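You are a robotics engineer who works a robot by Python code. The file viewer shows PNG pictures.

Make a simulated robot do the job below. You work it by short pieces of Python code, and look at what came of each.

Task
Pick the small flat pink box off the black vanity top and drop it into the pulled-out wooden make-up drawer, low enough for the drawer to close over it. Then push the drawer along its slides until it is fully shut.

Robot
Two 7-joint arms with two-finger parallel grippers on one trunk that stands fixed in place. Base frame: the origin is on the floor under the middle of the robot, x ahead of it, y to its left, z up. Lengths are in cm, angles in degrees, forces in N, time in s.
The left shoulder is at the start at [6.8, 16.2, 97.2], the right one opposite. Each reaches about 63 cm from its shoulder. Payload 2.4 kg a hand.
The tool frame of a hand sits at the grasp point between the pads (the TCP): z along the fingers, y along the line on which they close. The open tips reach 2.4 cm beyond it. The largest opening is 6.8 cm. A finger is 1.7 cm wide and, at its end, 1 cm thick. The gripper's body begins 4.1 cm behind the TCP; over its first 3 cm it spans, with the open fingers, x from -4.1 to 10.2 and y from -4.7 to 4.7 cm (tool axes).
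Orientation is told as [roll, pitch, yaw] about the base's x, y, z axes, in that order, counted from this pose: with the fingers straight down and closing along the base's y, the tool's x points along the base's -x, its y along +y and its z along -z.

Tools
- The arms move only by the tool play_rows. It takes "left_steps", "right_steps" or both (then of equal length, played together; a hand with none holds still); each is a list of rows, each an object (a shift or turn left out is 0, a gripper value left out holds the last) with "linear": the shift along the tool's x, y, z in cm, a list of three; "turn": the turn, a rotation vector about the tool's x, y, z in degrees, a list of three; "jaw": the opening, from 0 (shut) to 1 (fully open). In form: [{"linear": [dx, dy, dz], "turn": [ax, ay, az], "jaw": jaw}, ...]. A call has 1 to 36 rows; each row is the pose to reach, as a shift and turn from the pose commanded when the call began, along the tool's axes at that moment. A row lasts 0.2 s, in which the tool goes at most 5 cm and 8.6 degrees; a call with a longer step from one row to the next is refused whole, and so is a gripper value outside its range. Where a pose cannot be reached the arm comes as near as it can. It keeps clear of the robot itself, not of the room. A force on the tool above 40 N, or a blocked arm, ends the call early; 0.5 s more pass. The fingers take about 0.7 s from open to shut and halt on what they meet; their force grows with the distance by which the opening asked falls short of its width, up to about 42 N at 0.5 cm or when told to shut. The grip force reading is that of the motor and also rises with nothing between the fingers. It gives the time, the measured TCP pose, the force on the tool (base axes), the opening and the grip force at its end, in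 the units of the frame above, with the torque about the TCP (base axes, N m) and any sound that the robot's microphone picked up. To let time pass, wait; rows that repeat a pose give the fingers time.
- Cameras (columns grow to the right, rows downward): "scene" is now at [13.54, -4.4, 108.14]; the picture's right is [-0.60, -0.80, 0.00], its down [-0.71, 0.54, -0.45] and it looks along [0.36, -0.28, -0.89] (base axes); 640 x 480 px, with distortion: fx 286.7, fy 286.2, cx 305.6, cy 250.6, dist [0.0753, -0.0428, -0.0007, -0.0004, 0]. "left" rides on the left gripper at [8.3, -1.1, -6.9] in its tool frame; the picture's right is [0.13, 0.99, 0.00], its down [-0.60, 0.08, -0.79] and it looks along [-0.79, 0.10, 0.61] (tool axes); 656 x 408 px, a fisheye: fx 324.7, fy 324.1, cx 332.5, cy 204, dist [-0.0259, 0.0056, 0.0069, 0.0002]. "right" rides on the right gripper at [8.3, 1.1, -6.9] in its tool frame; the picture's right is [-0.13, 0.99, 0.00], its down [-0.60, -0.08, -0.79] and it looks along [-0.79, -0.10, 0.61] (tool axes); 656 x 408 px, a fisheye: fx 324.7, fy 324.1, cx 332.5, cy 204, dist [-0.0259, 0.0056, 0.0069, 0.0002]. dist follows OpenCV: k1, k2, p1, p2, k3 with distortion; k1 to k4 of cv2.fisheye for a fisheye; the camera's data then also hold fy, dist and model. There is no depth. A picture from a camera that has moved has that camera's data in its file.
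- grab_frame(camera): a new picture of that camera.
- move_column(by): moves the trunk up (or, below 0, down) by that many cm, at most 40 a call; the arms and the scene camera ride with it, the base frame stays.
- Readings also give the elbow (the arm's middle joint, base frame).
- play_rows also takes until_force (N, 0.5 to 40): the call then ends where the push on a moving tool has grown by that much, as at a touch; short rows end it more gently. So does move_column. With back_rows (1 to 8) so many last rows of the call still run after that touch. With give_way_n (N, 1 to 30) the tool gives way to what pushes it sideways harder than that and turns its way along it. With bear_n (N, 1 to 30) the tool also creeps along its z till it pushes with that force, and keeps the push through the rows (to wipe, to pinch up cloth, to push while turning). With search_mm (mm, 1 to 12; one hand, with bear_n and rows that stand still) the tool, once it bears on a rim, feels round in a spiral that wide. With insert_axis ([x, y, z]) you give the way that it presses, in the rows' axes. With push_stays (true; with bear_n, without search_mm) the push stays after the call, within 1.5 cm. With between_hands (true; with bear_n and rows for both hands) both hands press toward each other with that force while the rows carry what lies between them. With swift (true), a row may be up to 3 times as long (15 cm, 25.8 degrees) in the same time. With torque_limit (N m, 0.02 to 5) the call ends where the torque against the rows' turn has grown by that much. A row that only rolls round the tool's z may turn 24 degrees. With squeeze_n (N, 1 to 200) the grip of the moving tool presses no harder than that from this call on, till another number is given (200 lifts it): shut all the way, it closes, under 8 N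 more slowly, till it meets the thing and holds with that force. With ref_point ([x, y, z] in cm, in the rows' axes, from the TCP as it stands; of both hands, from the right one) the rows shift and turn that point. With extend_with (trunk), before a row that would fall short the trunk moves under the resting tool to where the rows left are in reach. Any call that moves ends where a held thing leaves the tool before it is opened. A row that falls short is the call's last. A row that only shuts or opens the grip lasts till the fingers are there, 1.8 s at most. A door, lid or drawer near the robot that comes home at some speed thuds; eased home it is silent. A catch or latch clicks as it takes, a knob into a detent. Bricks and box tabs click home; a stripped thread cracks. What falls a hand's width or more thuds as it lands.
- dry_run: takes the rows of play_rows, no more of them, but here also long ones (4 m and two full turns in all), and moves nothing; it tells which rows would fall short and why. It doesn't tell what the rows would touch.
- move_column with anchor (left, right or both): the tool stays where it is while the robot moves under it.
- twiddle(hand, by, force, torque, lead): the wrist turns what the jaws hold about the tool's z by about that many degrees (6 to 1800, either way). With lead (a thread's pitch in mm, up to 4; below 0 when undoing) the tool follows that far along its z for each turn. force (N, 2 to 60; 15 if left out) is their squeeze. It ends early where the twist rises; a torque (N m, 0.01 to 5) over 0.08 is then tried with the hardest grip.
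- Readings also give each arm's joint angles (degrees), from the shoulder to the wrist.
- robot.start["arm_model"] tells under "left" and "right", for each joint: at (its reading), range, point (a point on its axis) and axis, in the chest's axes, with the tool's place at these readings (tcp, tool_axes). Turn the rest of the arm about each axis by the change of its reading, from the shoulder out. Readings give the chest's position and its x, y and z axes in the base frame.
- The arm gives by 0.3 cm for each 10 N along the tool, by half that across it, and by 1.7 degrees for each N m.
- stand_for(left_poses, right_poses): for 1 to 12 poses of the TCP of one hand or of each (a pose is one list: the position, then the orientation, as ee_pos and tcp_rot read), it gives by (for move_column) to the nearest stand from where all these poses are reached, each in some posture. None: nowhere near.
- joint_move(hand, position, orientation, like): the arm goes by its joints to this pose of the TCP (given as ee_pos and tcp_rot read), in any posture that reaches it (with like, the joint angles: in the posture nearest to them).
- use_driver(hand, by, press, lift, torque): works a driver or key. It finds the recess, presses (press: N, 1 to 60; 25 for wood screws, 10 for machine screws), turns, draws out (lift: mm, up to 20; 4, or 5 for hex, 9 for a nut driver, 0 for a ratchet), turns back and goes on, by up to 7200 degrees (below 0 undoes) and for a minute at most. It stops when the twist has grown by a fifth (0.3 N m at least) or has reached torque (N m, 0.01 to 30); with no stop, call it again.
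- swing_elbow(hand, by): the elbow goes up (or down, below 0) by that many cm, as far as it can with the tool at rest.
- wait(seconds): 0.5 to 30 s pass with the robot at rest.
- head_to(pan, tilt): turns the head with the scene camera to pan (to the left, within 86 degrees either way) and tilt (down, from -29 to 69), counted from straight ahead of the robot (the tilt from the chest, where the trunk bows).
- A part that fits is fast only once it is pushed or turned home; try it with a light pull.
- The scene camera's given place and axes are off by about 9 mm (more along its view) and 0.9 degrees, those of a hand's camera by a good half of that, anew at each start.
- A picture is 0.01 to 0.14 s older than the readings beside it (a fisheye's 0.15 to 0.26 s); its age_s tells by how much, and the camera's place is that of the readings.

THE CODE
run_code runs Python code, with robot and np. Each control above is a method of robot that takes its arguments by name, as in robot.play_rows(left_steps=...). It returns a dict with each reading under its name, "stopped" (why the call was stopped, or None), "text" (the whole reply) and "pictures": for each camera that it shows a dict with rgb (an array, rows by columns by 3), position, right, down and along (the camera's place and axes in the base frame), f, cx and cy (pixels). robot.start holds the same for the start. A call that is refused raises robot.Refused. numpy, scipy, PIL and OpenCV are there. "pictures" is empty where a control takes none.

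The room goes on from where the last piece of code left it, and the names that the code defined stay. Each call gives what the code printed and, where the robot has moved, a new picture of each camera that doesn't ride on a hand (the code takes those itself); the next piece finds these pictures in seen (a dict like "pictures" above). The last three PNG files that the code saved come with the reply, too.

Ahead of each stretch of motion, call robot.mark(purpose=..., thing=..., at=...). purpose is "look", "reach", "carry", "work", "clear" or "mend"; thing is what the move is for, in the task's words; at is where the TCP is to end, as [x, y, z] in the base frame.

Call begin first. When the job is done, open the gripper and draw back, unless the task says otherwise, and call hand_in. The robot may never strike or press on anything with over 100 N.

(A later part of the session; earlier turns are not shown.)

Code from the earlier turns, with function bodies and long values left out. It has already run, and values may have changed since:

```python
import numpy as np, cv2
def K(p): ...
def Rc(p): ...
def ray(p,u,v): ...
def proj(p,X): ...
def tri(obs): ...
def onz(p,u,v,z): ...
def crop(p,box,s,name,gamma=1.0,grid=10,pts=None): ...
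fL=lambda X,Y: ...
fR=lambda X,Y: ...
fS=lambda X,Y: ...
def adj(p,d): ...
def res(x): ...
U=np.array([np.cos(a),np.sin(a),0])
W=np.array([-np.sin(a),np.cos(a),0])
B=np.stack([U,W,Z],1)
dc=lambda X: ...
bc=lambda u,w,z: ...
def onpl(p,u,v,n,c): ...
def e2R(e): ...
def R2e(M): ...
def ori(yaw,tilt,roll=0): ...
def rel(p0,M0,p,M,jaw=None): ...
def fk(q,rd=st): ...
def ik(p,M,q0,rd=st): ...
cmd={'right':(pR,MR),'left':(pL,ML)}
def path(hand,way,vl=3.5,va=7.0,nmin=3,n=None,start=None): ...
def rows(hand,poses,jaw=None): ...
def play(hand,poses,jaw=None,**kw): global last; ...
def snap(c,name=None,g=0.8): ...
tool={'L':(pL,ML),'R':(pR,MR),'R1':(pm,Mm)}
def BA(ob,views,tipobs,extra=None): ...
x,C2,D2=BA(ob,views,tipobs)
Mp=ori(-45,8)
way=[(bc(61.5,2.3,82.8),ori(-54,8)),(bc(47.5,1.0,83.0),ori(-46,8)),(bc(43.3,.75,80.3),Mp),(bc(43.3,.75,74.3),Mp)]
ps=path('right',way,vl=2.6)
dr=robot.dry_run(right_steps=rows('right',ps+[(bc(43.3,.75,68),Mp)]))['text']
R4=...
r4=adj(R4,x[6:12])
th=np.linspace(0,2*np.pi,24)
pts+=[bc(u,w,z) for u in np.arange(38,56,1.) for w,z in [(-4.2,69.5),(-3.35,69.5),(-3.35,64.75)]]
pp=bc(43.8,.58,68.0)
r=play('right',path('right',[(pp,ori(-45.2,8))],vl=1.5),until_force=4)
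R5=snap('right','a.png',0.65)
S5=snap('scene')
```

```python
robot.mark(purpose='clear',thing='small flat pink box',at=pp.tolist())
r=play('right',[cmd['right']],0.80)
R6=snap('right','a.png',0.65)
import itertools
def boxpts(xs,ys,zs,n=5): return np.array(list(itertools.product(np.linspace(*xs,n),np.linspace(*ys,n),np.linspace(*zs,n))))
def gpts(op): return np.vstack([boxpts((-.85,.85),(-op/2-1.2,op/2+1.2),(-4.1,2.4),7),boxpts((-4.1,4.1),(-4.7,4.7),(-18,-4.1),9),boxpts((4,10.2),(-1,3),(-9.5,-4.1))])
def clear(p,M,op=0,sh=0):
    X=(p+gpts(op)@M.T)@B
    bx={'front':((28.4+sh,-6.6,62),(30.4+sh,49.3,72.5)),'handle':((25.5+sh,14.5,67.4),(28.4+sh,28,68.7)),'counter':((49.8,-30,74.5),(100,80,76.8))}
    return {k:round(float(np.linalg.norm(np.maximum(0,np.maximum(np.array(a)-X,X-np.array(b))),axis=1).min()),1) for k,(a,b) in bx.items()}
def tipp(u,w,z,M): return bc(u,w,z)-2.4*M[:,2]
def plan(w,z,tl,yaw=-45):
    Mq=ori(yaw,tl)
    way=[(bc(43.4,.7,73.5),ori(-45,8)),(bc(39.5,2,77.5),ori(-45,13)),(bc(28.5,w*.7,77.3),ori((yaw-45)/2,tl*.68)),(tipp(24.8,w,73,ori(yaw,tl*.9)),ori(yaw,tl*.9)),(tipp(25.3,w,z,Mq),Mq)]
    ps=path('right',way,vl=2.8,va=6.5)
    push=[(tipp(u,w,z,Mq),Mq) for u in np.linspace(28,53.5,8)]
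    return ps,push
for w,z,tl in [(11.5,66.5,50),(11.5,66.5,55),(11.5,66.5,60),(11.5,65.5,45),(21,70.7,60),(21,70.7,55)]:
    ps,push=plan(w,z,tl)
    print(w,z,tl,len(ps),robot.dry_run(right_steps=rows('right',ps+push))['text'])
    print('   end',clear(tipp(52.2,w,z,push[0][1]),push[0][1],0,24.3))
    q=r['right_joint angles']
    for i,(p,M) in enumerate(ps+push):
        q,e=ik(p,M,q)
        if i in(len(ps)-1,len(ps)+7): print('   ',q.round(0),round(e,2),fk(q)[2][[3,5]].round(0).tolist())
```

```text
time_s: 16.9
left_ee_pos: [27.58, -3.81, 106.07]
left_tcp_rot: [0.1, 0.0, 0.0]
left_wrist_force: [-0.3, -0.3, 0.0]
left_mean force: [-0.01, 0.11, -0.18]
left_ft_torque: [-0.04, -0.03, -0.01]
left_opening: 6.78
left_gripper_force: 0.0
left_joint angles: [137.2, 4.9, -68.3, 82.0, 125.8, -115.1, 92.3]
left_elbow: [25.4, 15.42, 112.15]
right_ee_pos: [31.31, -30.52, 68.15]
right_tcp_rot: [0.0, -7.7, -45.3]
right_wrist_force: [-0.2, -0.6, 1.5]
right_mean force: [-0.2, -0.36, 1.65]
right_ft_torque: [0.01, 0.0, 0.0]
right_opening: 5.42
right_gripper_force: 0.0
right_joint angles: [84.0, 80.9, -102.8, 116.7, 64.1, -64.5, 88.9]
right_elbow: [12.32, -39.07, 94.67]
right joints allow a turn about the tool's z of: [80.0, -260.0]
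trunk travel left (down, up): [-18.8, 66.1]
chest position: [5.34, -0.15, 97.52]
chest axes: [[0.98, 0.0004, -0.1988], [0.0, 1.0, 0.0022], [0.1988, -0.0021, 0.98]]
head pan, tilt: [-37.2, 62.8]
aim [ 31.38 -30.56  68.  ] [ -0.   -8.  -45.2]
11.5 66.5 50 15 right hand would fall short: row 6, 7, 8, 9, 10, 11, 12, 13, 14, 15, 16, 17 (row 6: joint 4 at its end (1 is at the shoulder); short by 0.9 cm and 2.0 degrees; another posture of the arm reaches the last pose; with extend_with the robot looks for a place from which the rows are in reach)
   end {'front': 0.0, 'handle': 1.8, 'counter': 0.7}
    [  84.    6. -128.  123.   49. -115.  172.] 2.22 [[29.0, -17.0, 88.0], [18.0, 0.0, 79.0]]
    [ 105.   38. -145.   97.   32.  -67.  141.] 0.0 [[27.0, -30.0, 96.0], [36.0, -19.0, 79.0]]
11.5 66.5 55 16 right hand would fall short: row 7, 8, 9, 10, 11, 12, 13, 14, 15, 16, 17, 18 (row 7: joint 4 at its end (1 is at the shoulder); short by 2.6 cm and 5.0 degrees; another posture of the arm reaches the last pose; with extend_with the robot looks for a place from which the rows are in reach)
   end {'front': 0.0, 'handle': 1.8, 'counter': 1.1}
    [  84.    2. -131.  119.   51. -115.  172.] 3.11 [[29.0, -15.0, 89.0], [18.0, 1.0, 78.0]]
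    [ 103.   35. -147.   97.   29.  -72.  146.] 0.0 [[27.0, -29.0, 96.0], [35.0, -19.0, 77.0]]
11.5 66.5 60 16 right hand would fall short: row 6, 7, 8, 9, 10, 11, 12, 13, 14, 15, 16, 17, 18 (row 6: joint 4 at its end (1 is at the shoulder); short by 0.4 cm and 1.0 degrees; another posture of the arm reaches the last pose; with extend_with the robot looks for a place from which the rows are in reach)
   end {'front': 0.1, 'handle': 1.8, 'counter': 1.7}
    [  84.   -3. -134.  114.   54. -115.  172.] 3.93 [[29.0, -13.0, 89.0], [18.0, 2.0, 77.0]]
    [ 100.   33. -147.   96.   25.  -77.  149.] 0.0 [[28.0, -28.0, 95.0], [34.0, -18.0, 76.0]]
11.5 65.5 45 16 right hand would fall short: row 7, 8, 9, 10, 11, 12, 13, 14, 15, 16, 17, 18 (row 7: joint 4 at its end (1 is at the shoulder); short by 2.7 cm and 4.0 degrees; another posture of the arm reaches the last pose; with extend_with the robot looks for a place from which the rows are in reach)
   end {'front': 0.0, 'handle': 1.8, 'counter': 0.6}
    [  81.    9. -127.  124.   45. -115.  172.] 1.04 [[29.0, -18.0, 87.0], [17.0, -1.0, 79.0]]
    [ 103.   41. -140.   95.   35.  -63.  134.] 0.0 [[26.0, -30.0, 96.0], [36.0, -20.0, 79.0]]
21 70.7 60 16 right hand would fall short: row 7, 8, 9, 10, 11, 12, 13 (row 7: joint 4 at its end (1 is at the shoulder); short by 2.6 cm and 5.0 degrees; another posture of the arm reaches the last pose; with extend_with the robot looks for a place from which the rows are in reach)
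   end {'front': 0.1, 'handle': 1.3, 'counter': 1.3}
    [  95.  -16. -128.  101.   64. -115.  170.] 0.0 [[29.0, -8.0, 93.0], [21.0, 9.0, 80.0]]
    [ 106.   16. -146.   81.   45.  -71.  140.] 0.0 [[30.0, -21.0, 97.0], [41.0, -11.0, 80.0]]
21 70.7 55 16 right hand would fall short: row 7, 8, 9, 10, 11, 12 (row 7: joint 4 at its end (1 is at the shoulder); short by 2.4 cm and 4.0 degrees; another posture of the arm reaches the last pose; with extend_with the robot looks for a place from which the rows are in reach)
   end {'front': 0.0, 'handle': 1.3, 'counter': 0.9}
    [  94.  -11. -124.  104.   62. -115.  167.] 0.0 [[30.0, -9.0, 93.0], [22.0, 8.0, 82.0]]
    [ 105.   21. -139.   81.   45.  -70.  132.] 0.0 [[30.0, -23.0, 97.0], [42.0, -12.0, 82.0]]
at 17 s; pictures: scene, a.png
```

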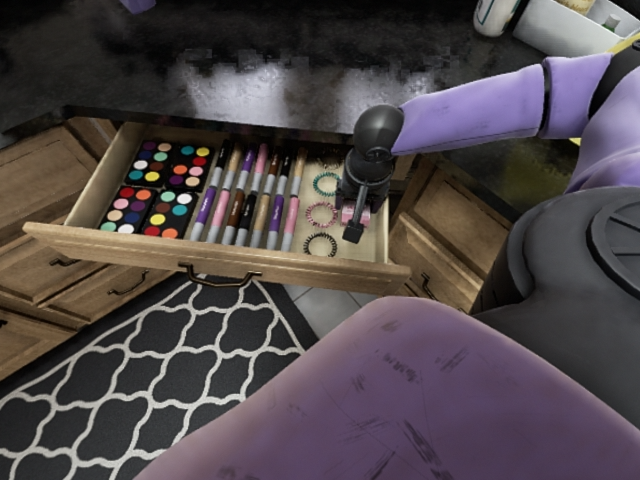

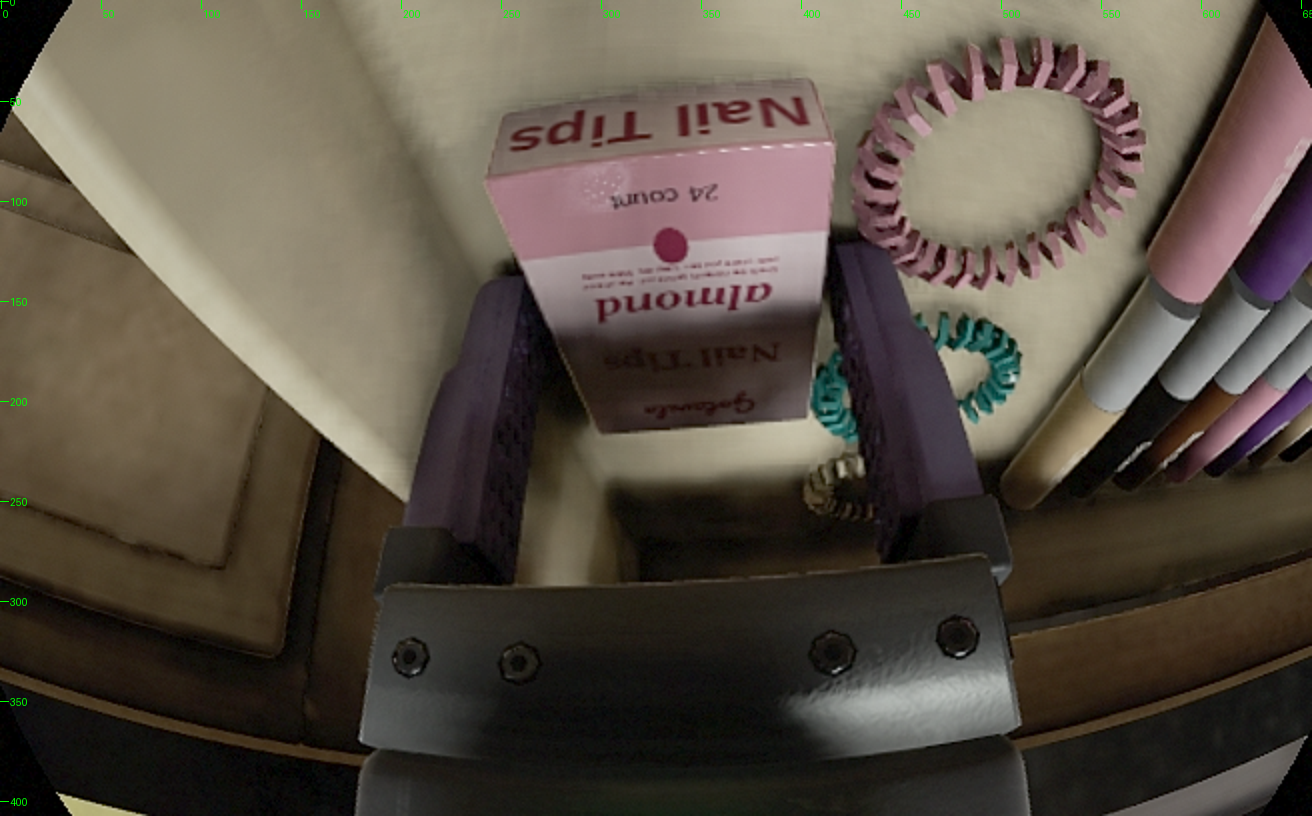

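```python
s,r_,l=C2['S'],C2['R'],C2['L']
print('handle L foot',dc(tri([(s,178,263),(l,*fL(1045,187)[1:]),(r_,*fR(1083,277)[1:])])[0]))
print('handle R foot',dc(tri([(s,261,273),(r_,*fR(910,82)[1:])])[0]))
print('handle L bend',dc(tri([(s,192,278.5),(l,*fL(1045,105)[1:]),(r_,*fR(1084,215)[1:])])[0]))
print('handle R bend',dc(tri([(s,241,283.5),(r_,*fR(988,98)[1:])])[0]))
print('handle mid',dc(tri([(s,215,284.5),(r_,*fR(1047,145)[1:])])[0]),dc(onz(s,215,284.5,68)),dc(onz(r_,*fR(1047,145)[1:],68)))
print('front bottom',[dc(onpl(s,u,v,U,28.4)) for u,v in [(68,257),(290,283),(380,294)]])
print('stile',dc(tri([(s,389.5,178.5),(r_,203,67.5)])[0]),dc(tri([(s,403.5,179.5),(r_,185.5,59.5)])[0]))
r5=adj(R5,x[6:12])
for uu in (51,52,53,54): print(uu,'rail low',dc(onpl(r4,560,220,U,uu)),dc(onpl(r5,600,294,U,uu)))
HW,HZ=21.1,68.0
def hp(u,tl,z=None):
    M=ori(-45,tl); return (bc(u,HW,z or HZ)-M@np.array([-1.2,0,1.2]),M)   # pose with the bar centre at u
def plan(t0,t1):
    way=[(bc(43.6,.7,73.0),ori(-45,8)),(bc(41.5,4,77.3),ori(-45,10)),(bc(31,16,77.3),ori(-45,t0*.55)),(bc(23,20.5,74.8),ori(-45,t0*.88)),hp(23.6,t0)]
    ps=path('right',way,vl=2.8,va=6.5)
    push=[hp(u,t) for u,t in zip(np.linspace(26,51,8),np.linspace(t0,t1,8))]
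    return ps,push
for t0,t1 in [(45,45),(40,40),(35,48),(30,48)]:
    ps,push=plan(t0,t1)
    print(t0,t1,len(ps),robot.dry_run(right_steps=rows('right',ps+push))['text'])
    print('   min clear',{k:min(clear(p,M,5.4)[k] for p,M in ps) for k in('front','handle','counter')},'end',clear(*hp(49.8,t1),0,24.))
    q=r['right_joint angles']
    for i,(p,M) in enumerate(ps+push):
        q,e=ik(p,M,q)
        if i in(len(ps)-1,len(ps)+7): print('   ',q.round(0),round(e,2),fk(q)[2][[3,5]].round(0).tolist())
```

```text
handle L foot [28.01 27.53 68.28]
handle R foot [28.14 14.63 67.87]
handle L bend [26.08 24.98 67.81]
handle R bend [26.13 17.35 67.89]
handle mid [25.52 21.22 67.54] [25.48 21.15 68.  ] [25.46 20.77 68.  ]
front bottom [array([28.4 , 47.93, 64.22]), array([28.4 , 10.37, 64.47]), array([28.4 , -4.31, 64.59])]
stile [53.99 -6.21 62.99] [54.44 -9.19 62.52]
51 rail low [51.   14.02 72.77] [51.   14.94 71.5 ]
52 rail low [52.   14.76 72.34] [52.   15.79 71.39]
53 rail low [53.   15.5  71.92] [53.   16.63 71.27]
54 rail low [54.   16.25 71.49] [54.   17.47 71.16]
45 45 18 every row is in reach
   min clear {'front': 2.0, 'handle': 1.3, 'counter': 2.6} end {'front': 2.0, 'handle': 0.0, 'counter': 1.8}
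    [  84.   -6. -119.  101.   53. -111.  162.] 0.0 [[29.0, -11.0, 89.0], [22.0, 8.0, 80.0]]
    [  96.   24. -127.   78.   45.  -69.  125.] 0.0 [[29.0, -24.0, 94.0], [41.0, -12.0, 80.0]]
40 40 17 every row is in reach
   min clear {'front': 2.1, 'handle': 1.4, 'counter': 2.6} end {'front': 2.1, 'handle': 0.0, 'counter': 1.3}
    [  82.   -2. -115.  104.   50. -110.  158.] 0.0 [[29.0, -13.0, 88.0], [23.0, 7.0, 81.0]]
    [  94.   28. -119.   78.   47.  -69.  117.] 0.0 [[29.0, -25.0, 93.0], [42.0, -12.0, 81.0]]
35 48 17 every row is in reach
   min clear {'front': 2.1, 'handle': 1.5, 'counter': 2.6} end {'front': 1.9, 'handle': 0.0, 'counter': 2.2}
    [  83.    1. -112.  106.   51. -107.  156.] 0.0 [[29.0, -14.0, 89.0], [24.0, 6.0, 82.0]]
    [  92.   25. -122.   78.   39.  -73.  125.] 0.0 [[29.0, -24.0, 92.0], [41.0, -11.0, 79.0]]
30 48 17 every row is in reach
   min clear {'front': 2.1, 'handle': 1.6, 'counter': 2.6} end {'front': 1.9, 'handle': 0.0, 'counter': 2.2}
    [  83.    4. -110.  108.   53. -104.  155.] 0.0 [[29.0, -16.0, 89.0], [25.0, 5.0, 83.0]]
    [  92.   25. -121.   78.   38.  -74.  124.] 0.0 [[29.0, -24.0, 92.0], [41.0, -11.0, 79.0]]
at 17 s; pictures: scene
```

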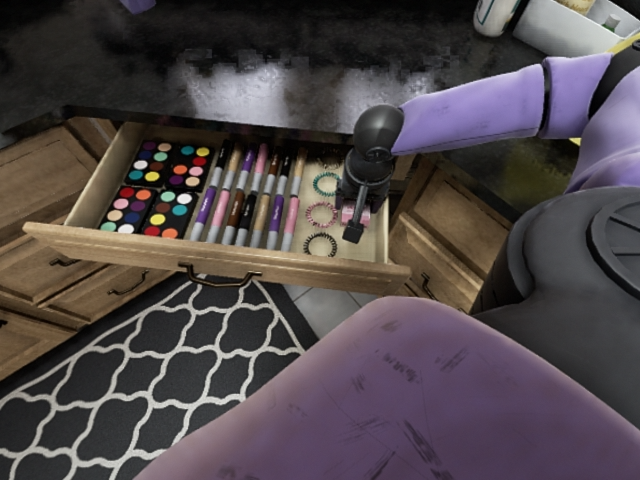

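```python
HZ=67.85
up=path('right',[(bc(43.3,.85,74.0),ori(-45,8))],vl=2.5)
way=[(bc(41.0,4.5,77.3),ori(-45,10)),(bc(31,16,77.3),ori(-45,25)),(bc(22.4,20.5,74.8),ori(-45,40)),hp(23.0,45)]
ps=path('right',way,vl=2.8,va=6.5,start=up[-1])
push=[hp(u,45) for u in np.linspace(26,51,8)]
dr=robot.dry_run(right_steps=rows('right',up+ps+push))['text'];print(len(up),len(ps),dr)
print({k:min(clear(p,M,5.4)[k] for p,M in up+ps) for k in('front','handle','counter')})
if dr.startswith('every'):
    robot.mark(purpose='clear',thing='small flat pink box',at=up[-1][0].tolist())
    r=play('right',up,0.80)
    if not r['stopped']:
        robot.mark(purpose='reach',thing='make-up drawer',at=ps[-1][0].tolist())
        r=play('right',ps,list(np.clip(np.linspace(.8,-.5,len(ps)),0,.8)))
        print(dc(r['right_ee_pos']),dc(ps[-1][0]))
        R7=snap('right','a.png',0.65);S7=snap('scene');crop(S7,(100,110,440,340),4,'b.png',0.7,20);L7=snap('left','c.png',.7)
```

```text
5 16 every row is in reach
{'front': 1.9, 'handle': 1.9, 'counter': 2.7}
time_s: 18.3
left_ee_pos: [27.57, -3.81, 106.07]
left_tcp_rot: [0.1, 0.0, 0.0]
left_wrist_force: [0.5, -0.2, -0.8]
left_ft_torque: [-0.02, -0.03, -0.03]
left_opening: 6.78
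left_gripper_force: 0.0
left_joint angles: [137.2, 4.9, -68.3, 82.0, 125.8, -115.1, 92.4]
left_elbow: [25.4, 15.42, 112.15]
right_ee_pos: [31.25, -30.0, 74.16]
right_tcp_rot: [-0.1, -7.8, -44.6]
right_wrist_force: [0.3, -1.3, 0.7]
right_ft_torque: [-0.01, -0.04, 0.01]
right_opening: 5.53
right_gripper_force: 0.0
right_joint angles: [90.6, 85.8, -95.4, 124.2, 71.9, -76.5, 86.1]
right_elbow: [11.13, -40.05, 95.82]
right joints allow a turn about the tool's z of: [80.0, -250.0]
trunk travel left (down, up): [-18.8, 66.1]
chest position: [5.34, -0.15, 97.52]
chest axes: [[0.98, 0.0004, -0.1988], [0.0, 1.0, 0.0022], [0.1988, -0.0022, 0.98]]
head pan, tilt: [-37.2, 62.8]
aim [ 31.22 -30.02  74.  ] [  0.  -8. -45.]
time_s: 22.5
left_ee_pos: [27.5, -3.63, 106.06]
left_tcp_rot: [0.1, 0.0, 0.0]
left_wrist_force: [-0.2, -0.4, 0.1]
left_ft_torque: [0.0, 0.02, 0.05]
left_opening: 6.78
left_gripper_force: 0.1
left_joint angles: [137.3, 4.7, -68.3, 81.9, 125.8, -115.1, 92.5]
left_elbow: [25.76, 15.61, 112.27]
right_ee_pos: [29.9, -0.09, 67.82]
right_tcp_rot: [0.3, -45.0, -45.3]
right_wrist_force: [-1.0, -0.6, 0.8]
right_ft_torque: [-0.03, 0.01, 0.02]
right_opening: 0.03
right_gripper_force: 16.9
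right_joint angles: [87.1, -10.0, -122.7, 101.1, 57.2, -108.2, 166.2]
right_elbow: [28.65, -9.66, 90.29]
right joints allow a turn about the tool's z of: [10.0, -340.0]
trunk travel left (down, up): [-18.8, 66.1]
chest position: [5.31, -0.05, 97.51]
chest axes: [[0.98, 0.0, -0.1992], [0.0, 1.0, -0.0003], [0.1992, 0.0003, 0.98]]
head pan, tilt: [-37.2, 62.8]
aim [29.98 -0.14 67.85] [  0. -45. -45.]
[21.21 21.08 67.82] [21.3  21.1  67.85]
at 23 s; pictures: scene, a.png, b.png, c.png
```

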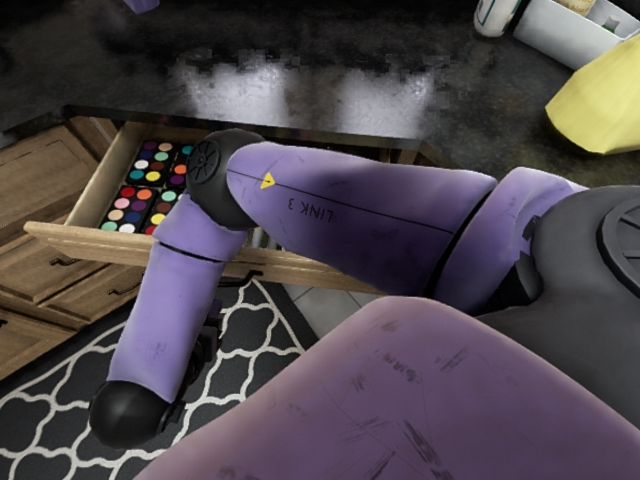

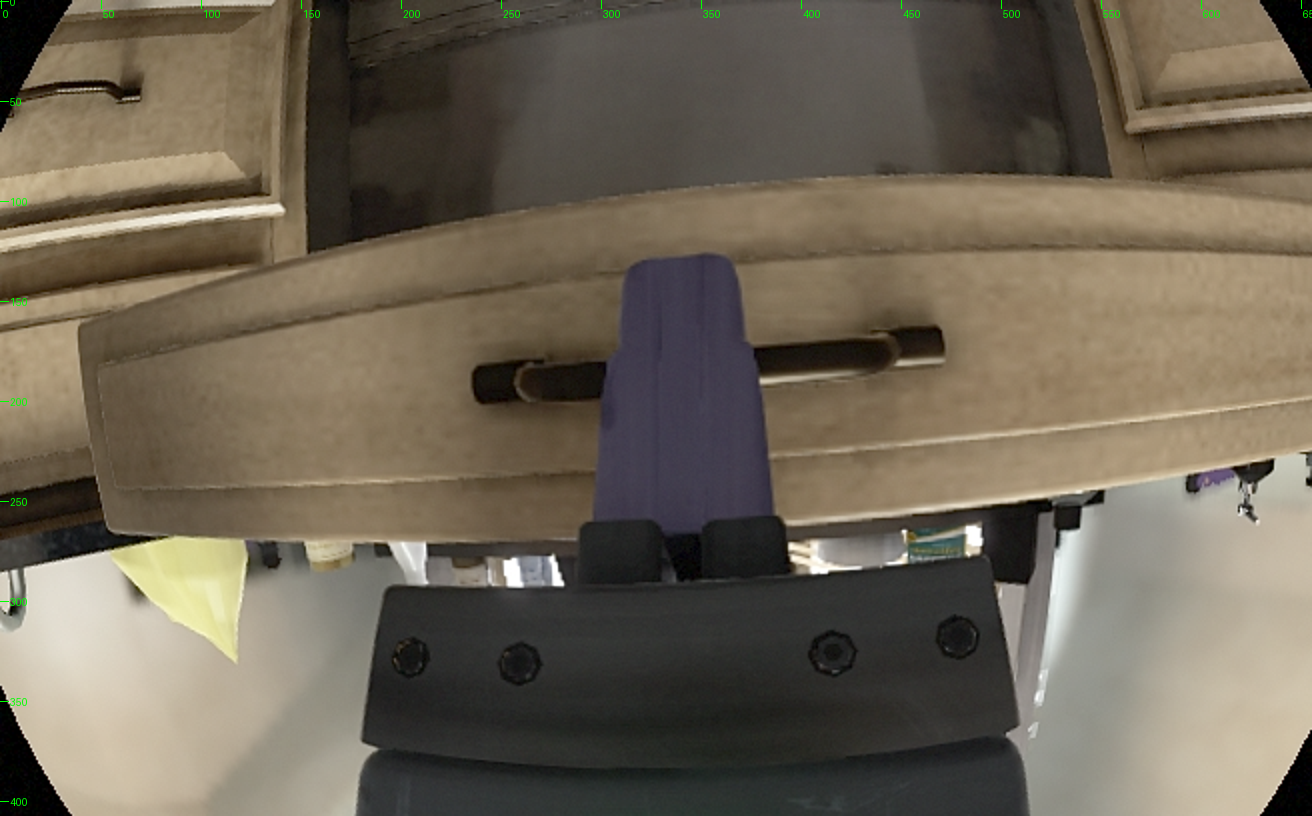

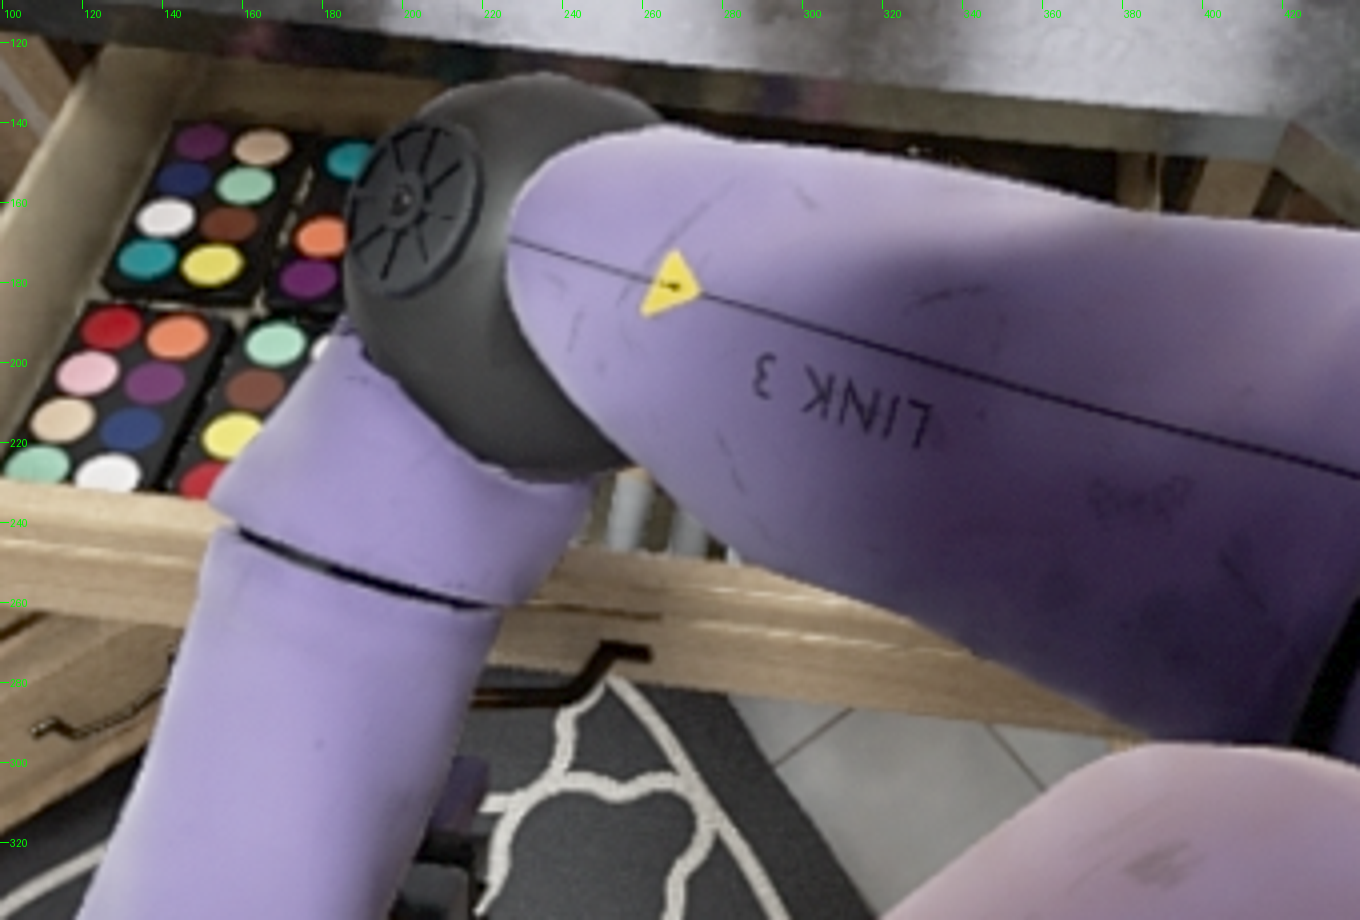

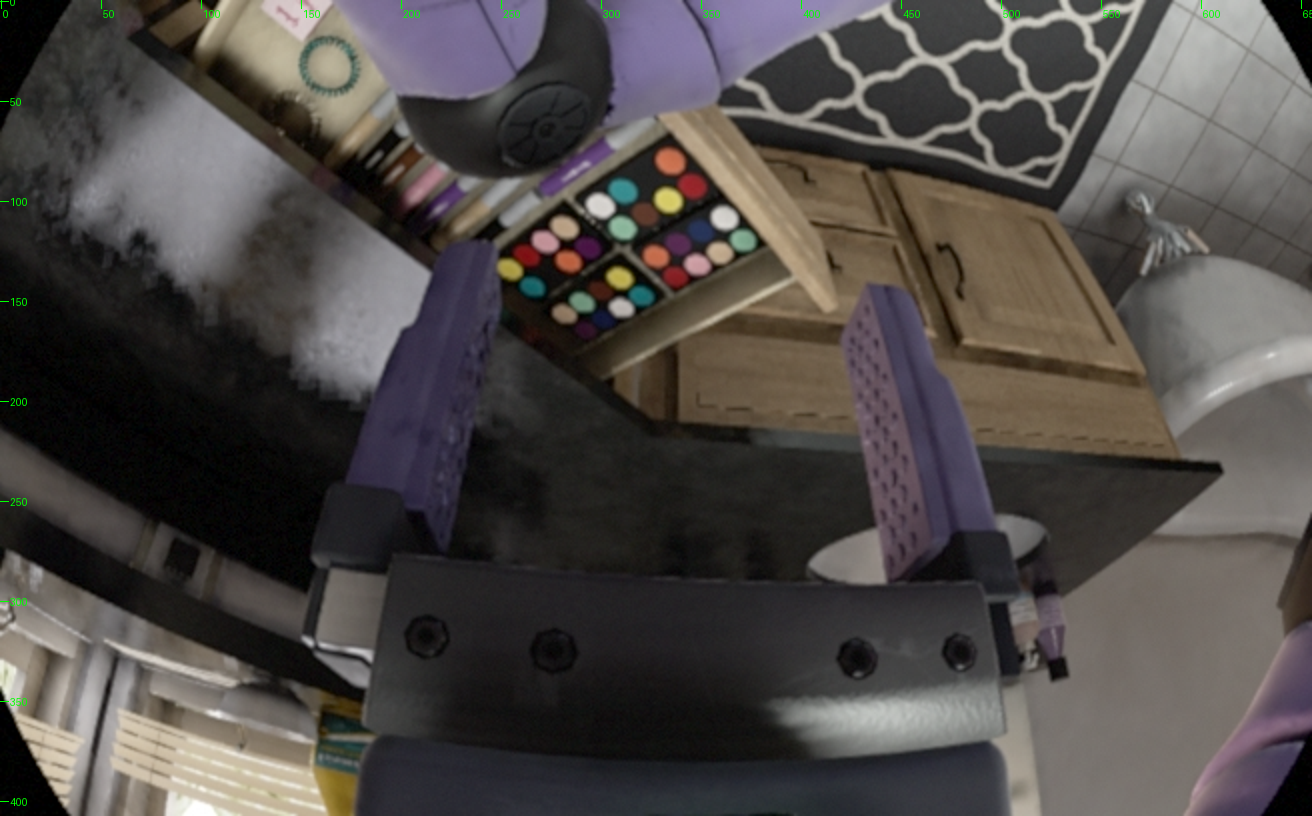

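```python
r7=adj(R7,x[6:12]);print(dc(r7['position']))
print('bar',[dc(onpl(r7,u,v,U,25.8)) for u,v in [(295,190),(385,180.5)]])
print('feet',[dc(onpl(r7,u,v,U,28.1)) for u,v in [(236,191.5),(472,171.5)]])
print('front',[dc(onpl(r7,u,v,U,28.6)) for u,v in [(340,94.5),(420,262),(39,162),(53,264)]])
ps=path('right',[hp(47,45)],vl=1.0);print(len(ps),robot.dry_run(right_steps=rows('right',ps+[hp(51.5,45)]))['text'])
```

```text
[11.01 22.05 66.73]
bar [array([25.8 , 18.77, 67.87]), array([25.8 , 22.95, 67.79])]
feet [array([28.1 , 14.81, 67.82]), array([28.1 , 27.95, 67.81])]
front [array([28.6 , 21.13, 63.06]), array([28.6 , 24.84, 72.78]), array([28.6 , -5.59, 63.17]), array([28.6 , -5.95, 72.5 ])]
26 every row is in reach
at 23 s; pictures: scene
```

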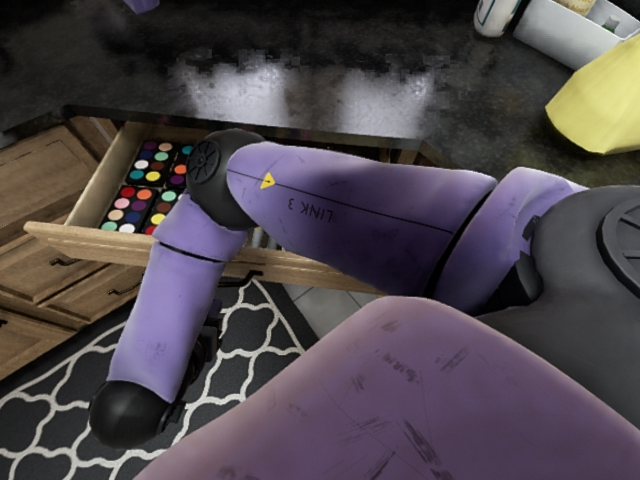

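```python
robot.mark(purpose='work',thing='make-up drawer',at=hp(49.5,45)[0].tolist())
r=play('right',path('right',[hp(45.5,45)],vl=1.0),0.0,until_force=22)
print(dc(r['right_ee_pos']))
R8=snap('right','a.png',0.65);S8=snap('scene');crop(S8,(40,70,460,290),3,'b.png',0.7,20);L8=snap('left','c.png',.7)
```

```text
time_s: 31.9
left_ee_pos: [27.49, -3.8, 106.04]
left_tcp_rot: [0.1, 0.0, 0.0]
left_wrist_force: [0.5, 0.5, 0.6]
left_ft_torque: [0.02, 0.0, 0.02]
left_opening: 6.78
left_gripper_force: 0.1
left_joint angles: [137.3, 4.7, -68.3, 82.0, 125.9, -115.1, 92.6]
left_elbow: [25.41, 15.55, 112.36]
right_ee_pos: [45.75, -15.97, 67.9]
right_tcp_rot: [0.4, -44.8, -45.4]
right_wrist_force: [0.3, 0.8, -3.7]
right_ft_torque: [0.08, 0.05, 0.01]
right_opening: 0.03
right_gripper_force: 16.9
right_joint angles: [93.6, 24.2, -121.9, 91.7, 40.9, -82.3, 132.8]
right_elbow: [29.3, -23.8, 92.76]
right joints allow a turn about the tool's z of: [120.0, -310.0]
trunk travel left (down, up): [-18.8, 66.1]
chest position: [5.41, -0.13, 97.39]
chest axes: [[0.9798, 0.0001, -0.2001], [0.0, 1.0, 0.0008], [0.2001, -0.0008, 0.9798]]
head pan, tilt: [-37.2, 62.8]
aim [ 45.89 -16.05  67.85] [ -0. -45. -45.]
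[43.64 21.06 67.9 ]
at 32 s; pictures: scene, a.png, b.png, c.png
```

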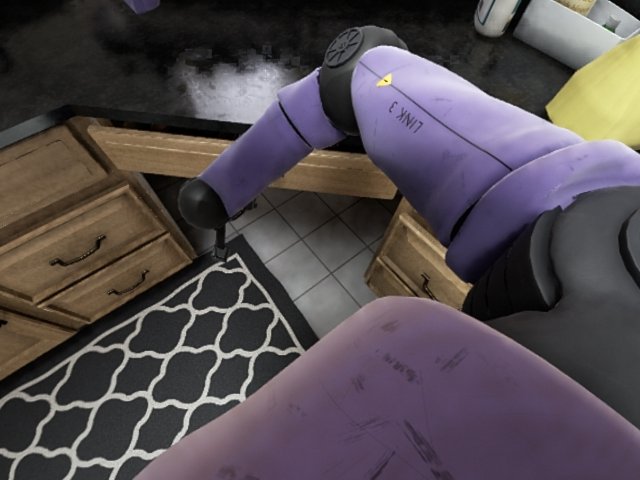

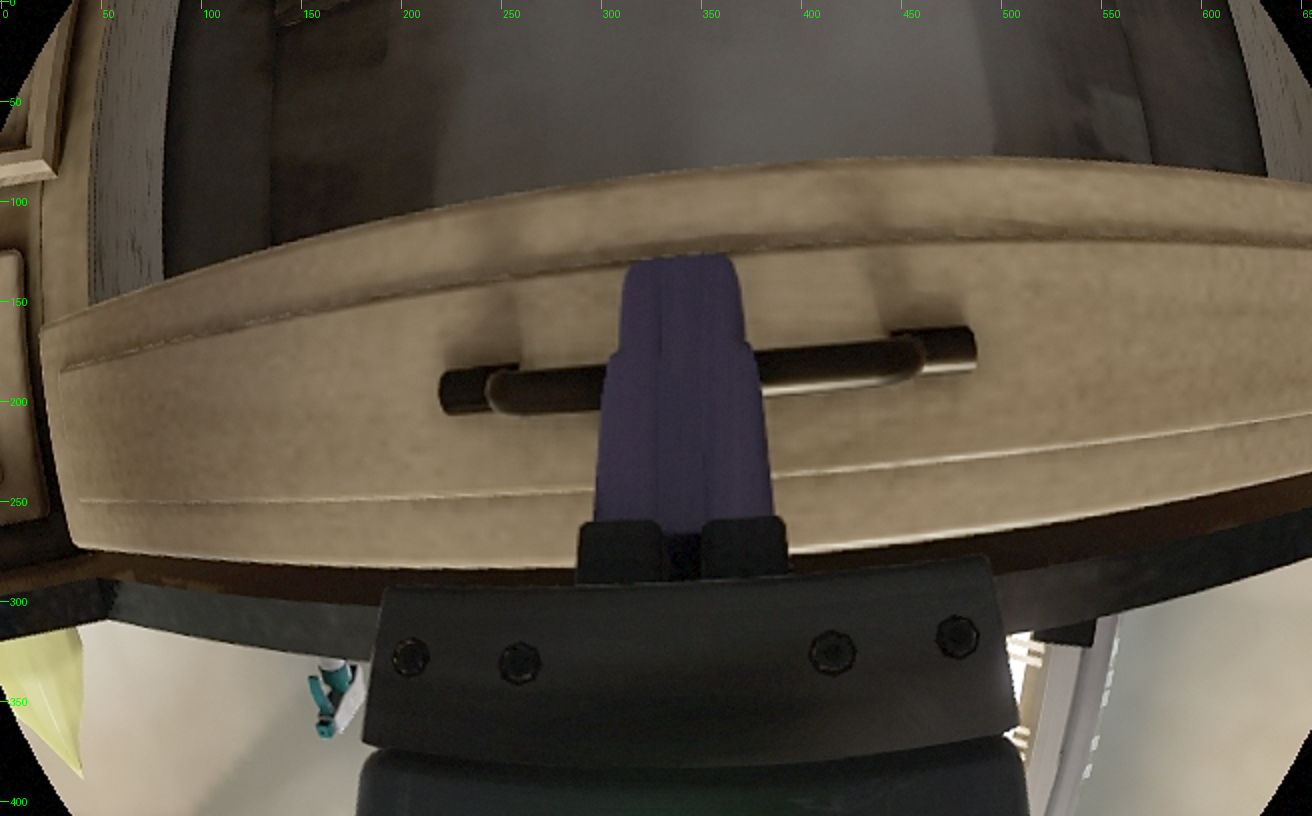

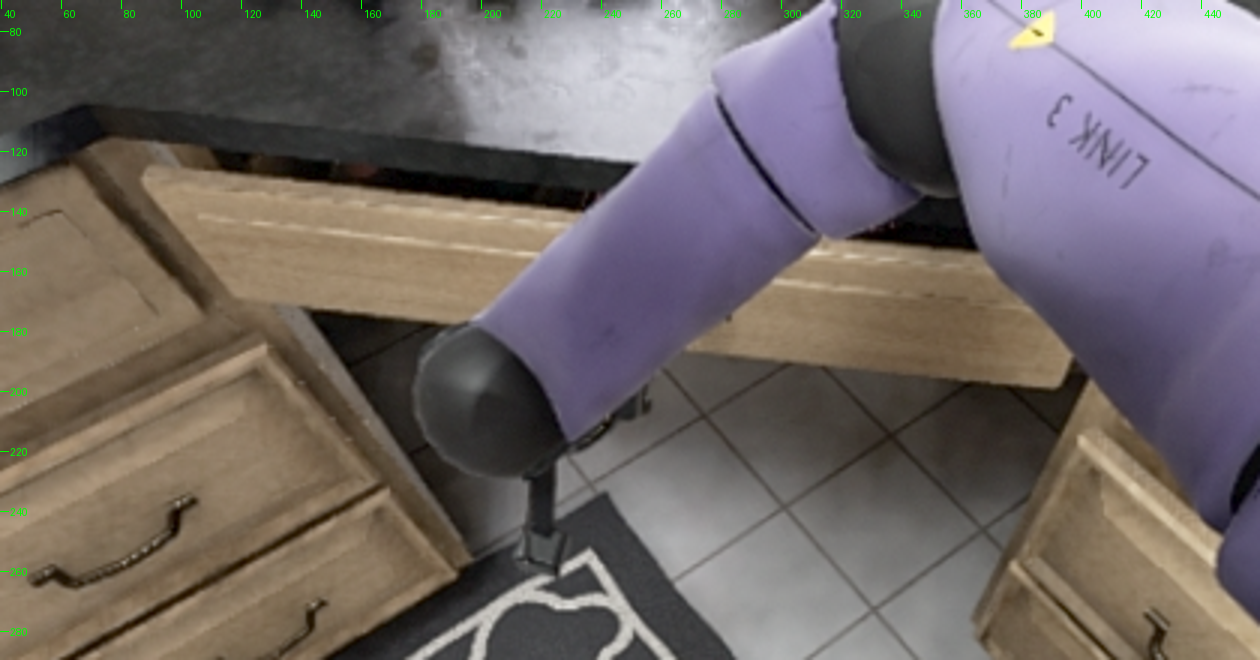

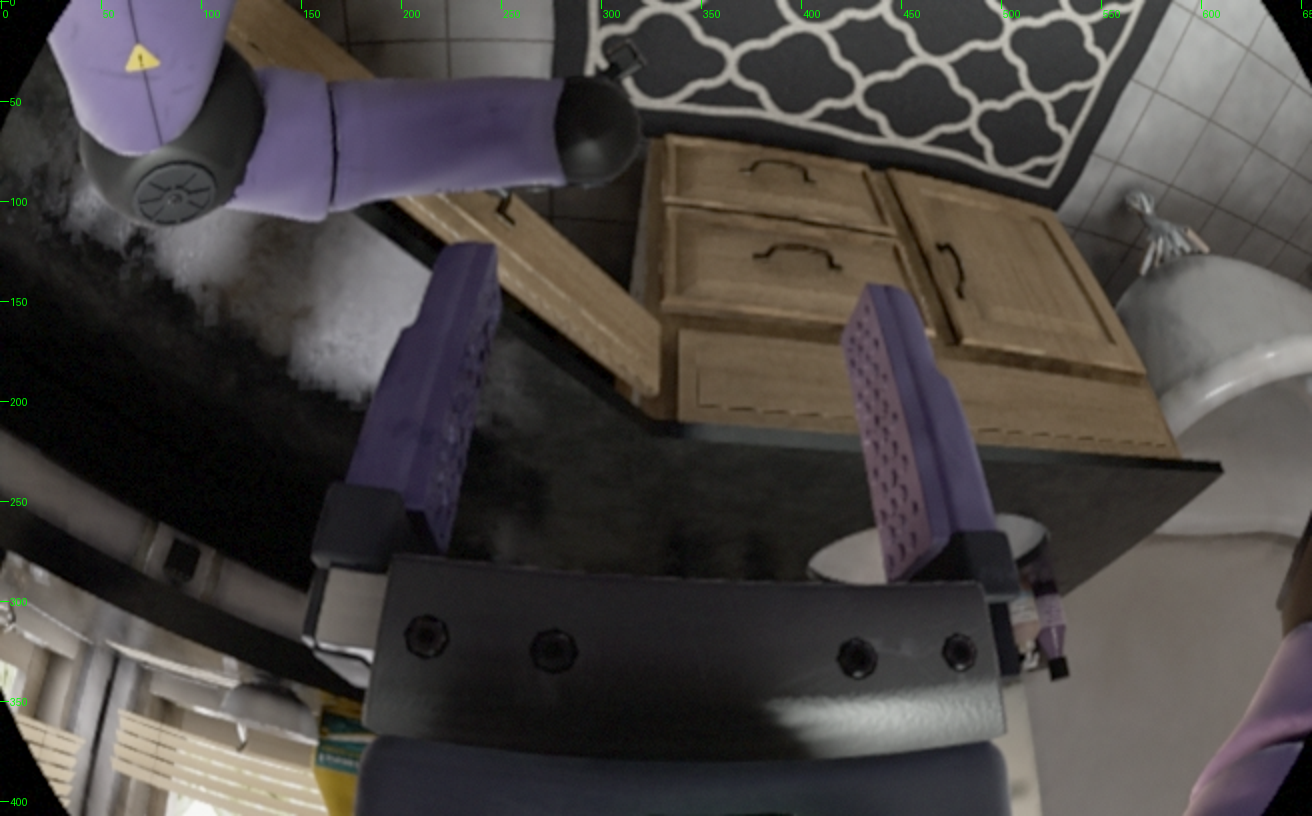

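```python
robot.mark(purpose='work',thing='make-up drawer',at=hp(49.5,45)[0].tolist())
r=play('right',path('right',[hp(51.3,45)],vl=0.33),0.0,until_force=11)
print(dc(r['right_ee_pos']),dc(r['right_wrist_force']))
R9=snap('right','a.png',0.65);S9=snap('scene');crop(S9,(40,70,460,290),3,'b.png',0.7,20);L9=snap('left','c.png',.7)
```

```text
time_s: 35.5
left_ee_pos: [27.52, -3.8, 106.03]
left_tcp_rot: [0.1, 0.0, 0.0]
left_wrist_force: [0.3, -0.1, -1.0]
left_ft_torque: [0.04, 0.01, 0.05]
left_opening: 6.78
left_gripper_force: 0.0
left_joint angles: [137.3, 4.7, -68.3, 82.0, 125.8, -115.1, 92.6]
left_elbow: [25.41, 15.55, 112.36]
right_ee_pos: [48.63, -18.75, 67.91]
right_tcp_rot: [0.4, -44.7, -45.2]
right_wrist_force: [0.2, 2.5, -2.2]
right_ft_torque: [0.07, 0.01, 0.01]
right_opening: 0.03
right_gripper_force: 16.6
right_joint angles: [93.3, 26.4, -121.1, 83.8, 40.8, -75.3, 126.0]
right_elbow: [28.28, -24.82, 92.89]
right joints allow a turn about the tool's z of: [130.0, -310.0]
trunk travel left (down, up): [-18.8, 66.1]
chest position: [5.43, -0.13, 97.39]
chest axes: [[0.9798, 0.0001, -0.2002], [0.0001, 1.0, 0.0008], [0.2002, -0.0008, 0.9797]]
head pan, tilt: [-37.2, 62.8]
heard: thud
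stopped in row 15 (right hand): the force on the tool changed by as much as was asked; the commanded pose now lies on the row's line, as far along as the tool got
aim [ 49.99 -20.15  67.85] [  0. -45. -45.]
[47.64 21.13 67.91] [-1.63  1.91 -2.2 ]
at 35 s; pictures: scene, a.png, b.png, c.png
```

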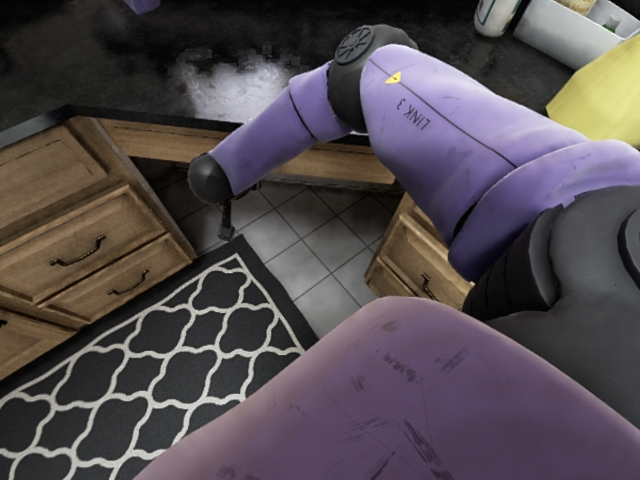

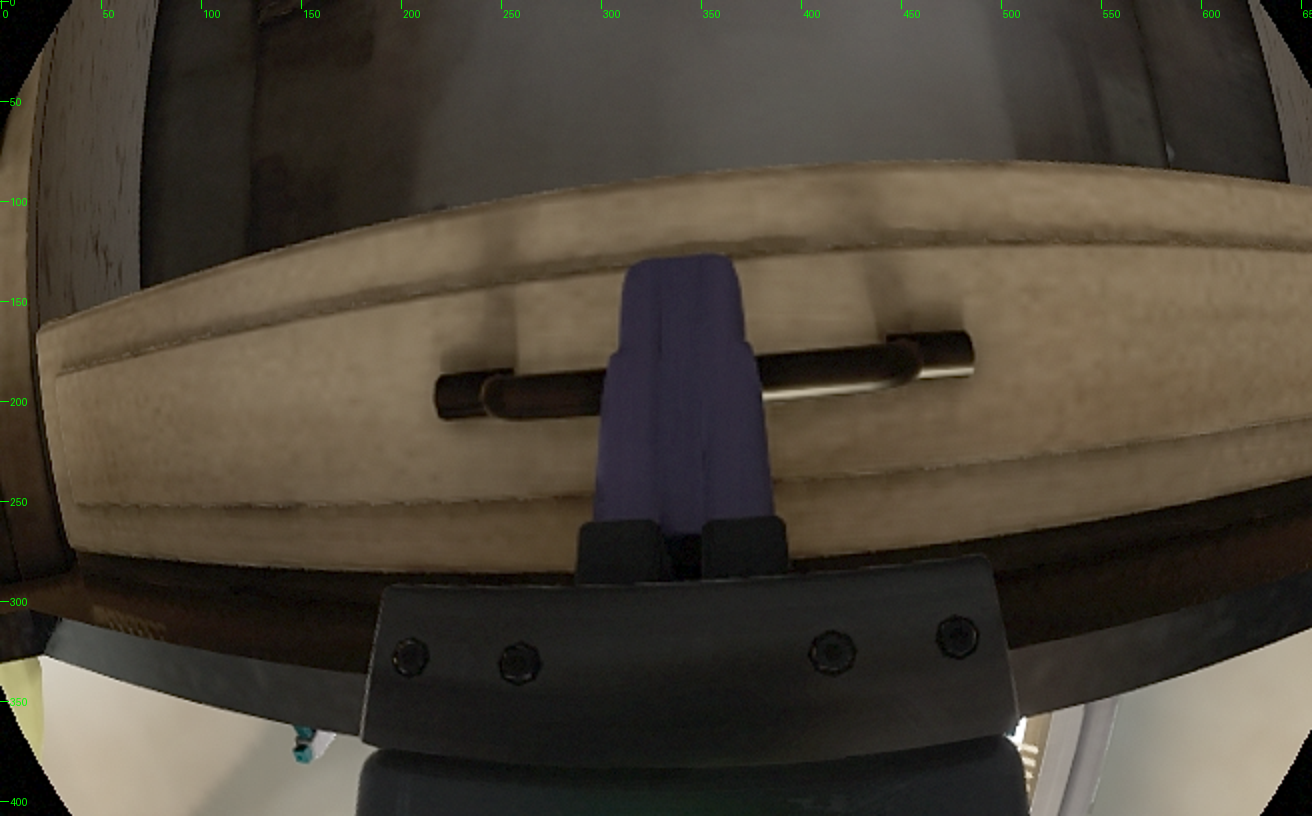

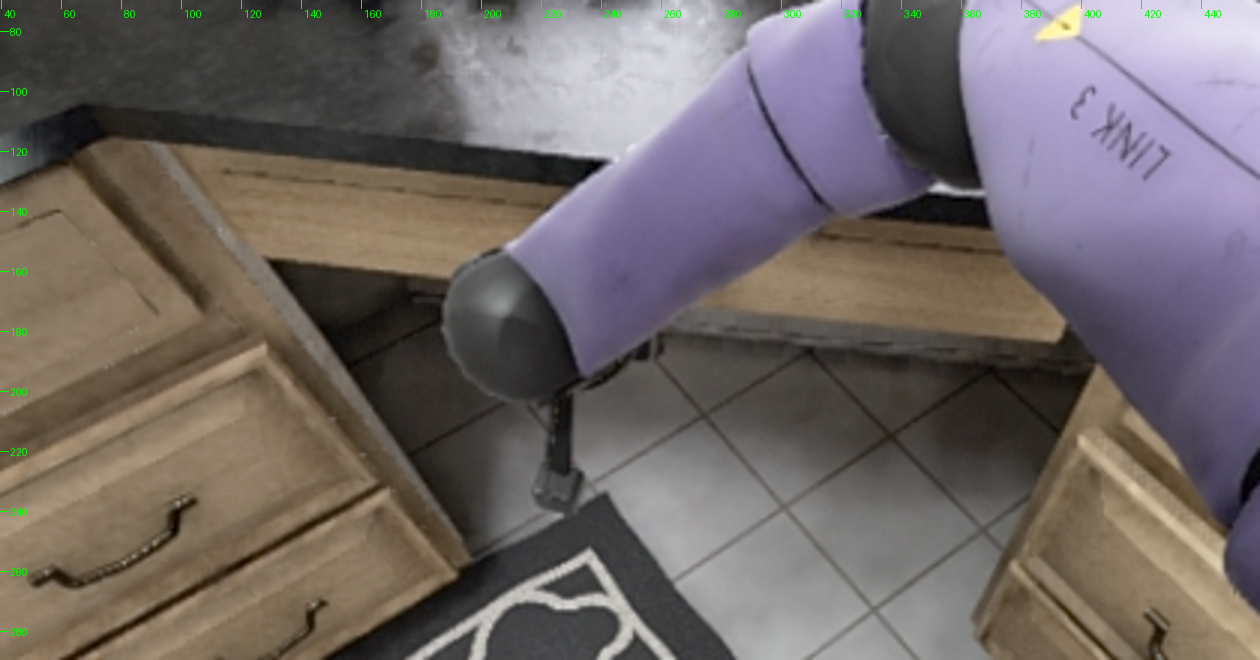

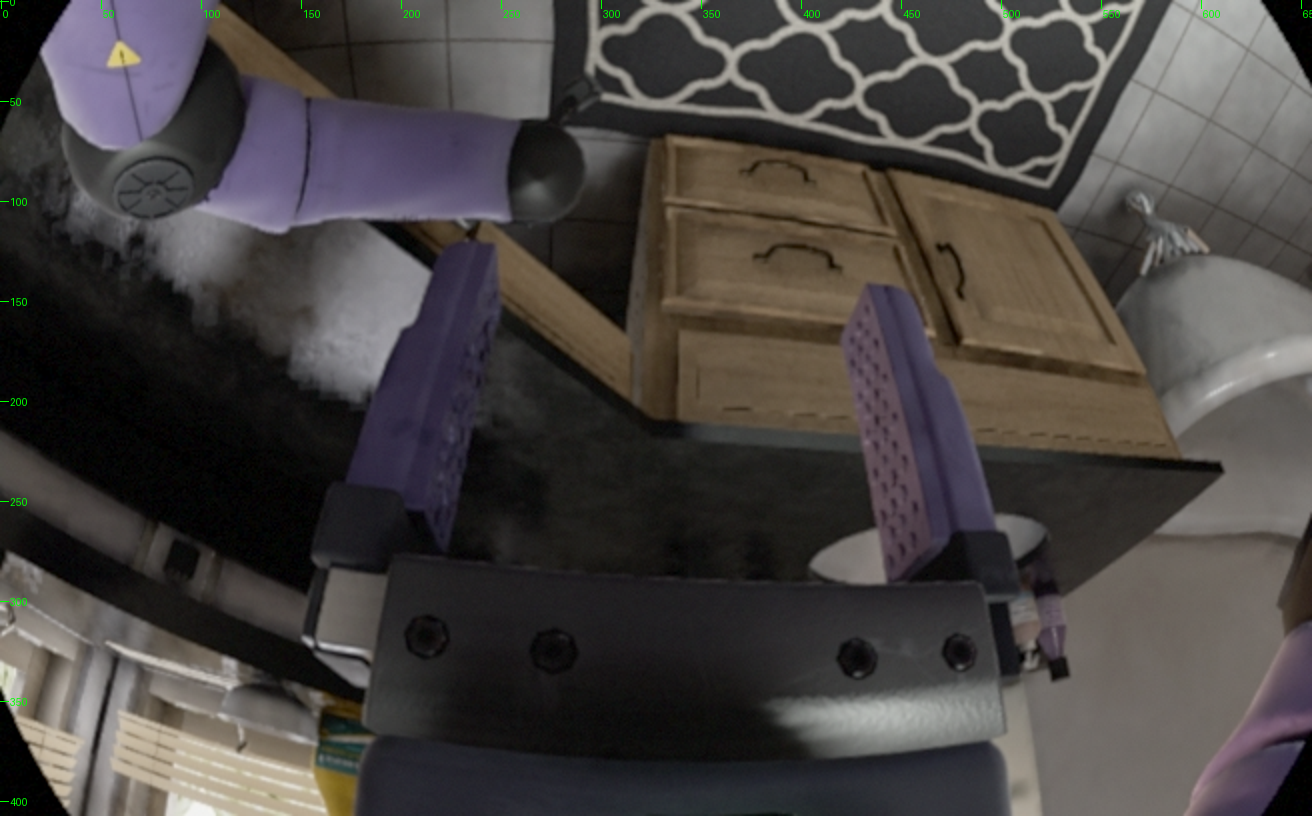

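```python
r9=adj(R9,x[6:12]);s9=adj(S9,x[12:18])
for uu in (51.5,52,52.5):
    f=[dc(onpl(r9,u,v,U,uu)) for u,v in [(217,198),(487,176)]];print(uu,f,f[1][1]-f[0][1],'was 13.14 at u 28.1')
print('front lower edge, open',[dc(onz(C2['S'],u,v,63.1)) for u,v in [(68,257),(380,294)]])
print('front lower edge, now',[dc(onz(s9,40+X/3-.5,70+Y/3-.5,63.1)) for X,Y in [(275,260),(1055,342)]])
print('stile',[dc(onz(C2['S'],u,v,62.8)) for u,v in [(389.5,178.5),(403.5,179.5)]])
crop(R9,(0,120,220,350),5,'a.png',0.45,20)
```

```text
51.5 [array([51.5 , 15.04, 67.82]), array([51.5 , 27.77, 67.87])] 12.73 was 13.14 at u 28.1
52 [array([52.  , 14.79, 67.86]), array([52.  , 27.97, 67.91])] 13.18 was 13.14 at u 28.1
52.5 [array([52.5 , 14.54, 67.9 ]), array([52.5 , 28.17, 67.94])] 13.630000000000003 was 13.14 at u 28.1
front lower edge, open [array([28.8 , 48.97, 63.1 ]), array([28.93, -4.65, 63.1 ])]
front lower edge, now [array([52.36, 47.48, 63.1 ]), array([52.66, -6.39, 63.1 ])]
stile [array([54.16, -6.26, 62.8 ]), array([54.23, -9.07, 62.8 ])]
at 35 s; pictures: a.png
```

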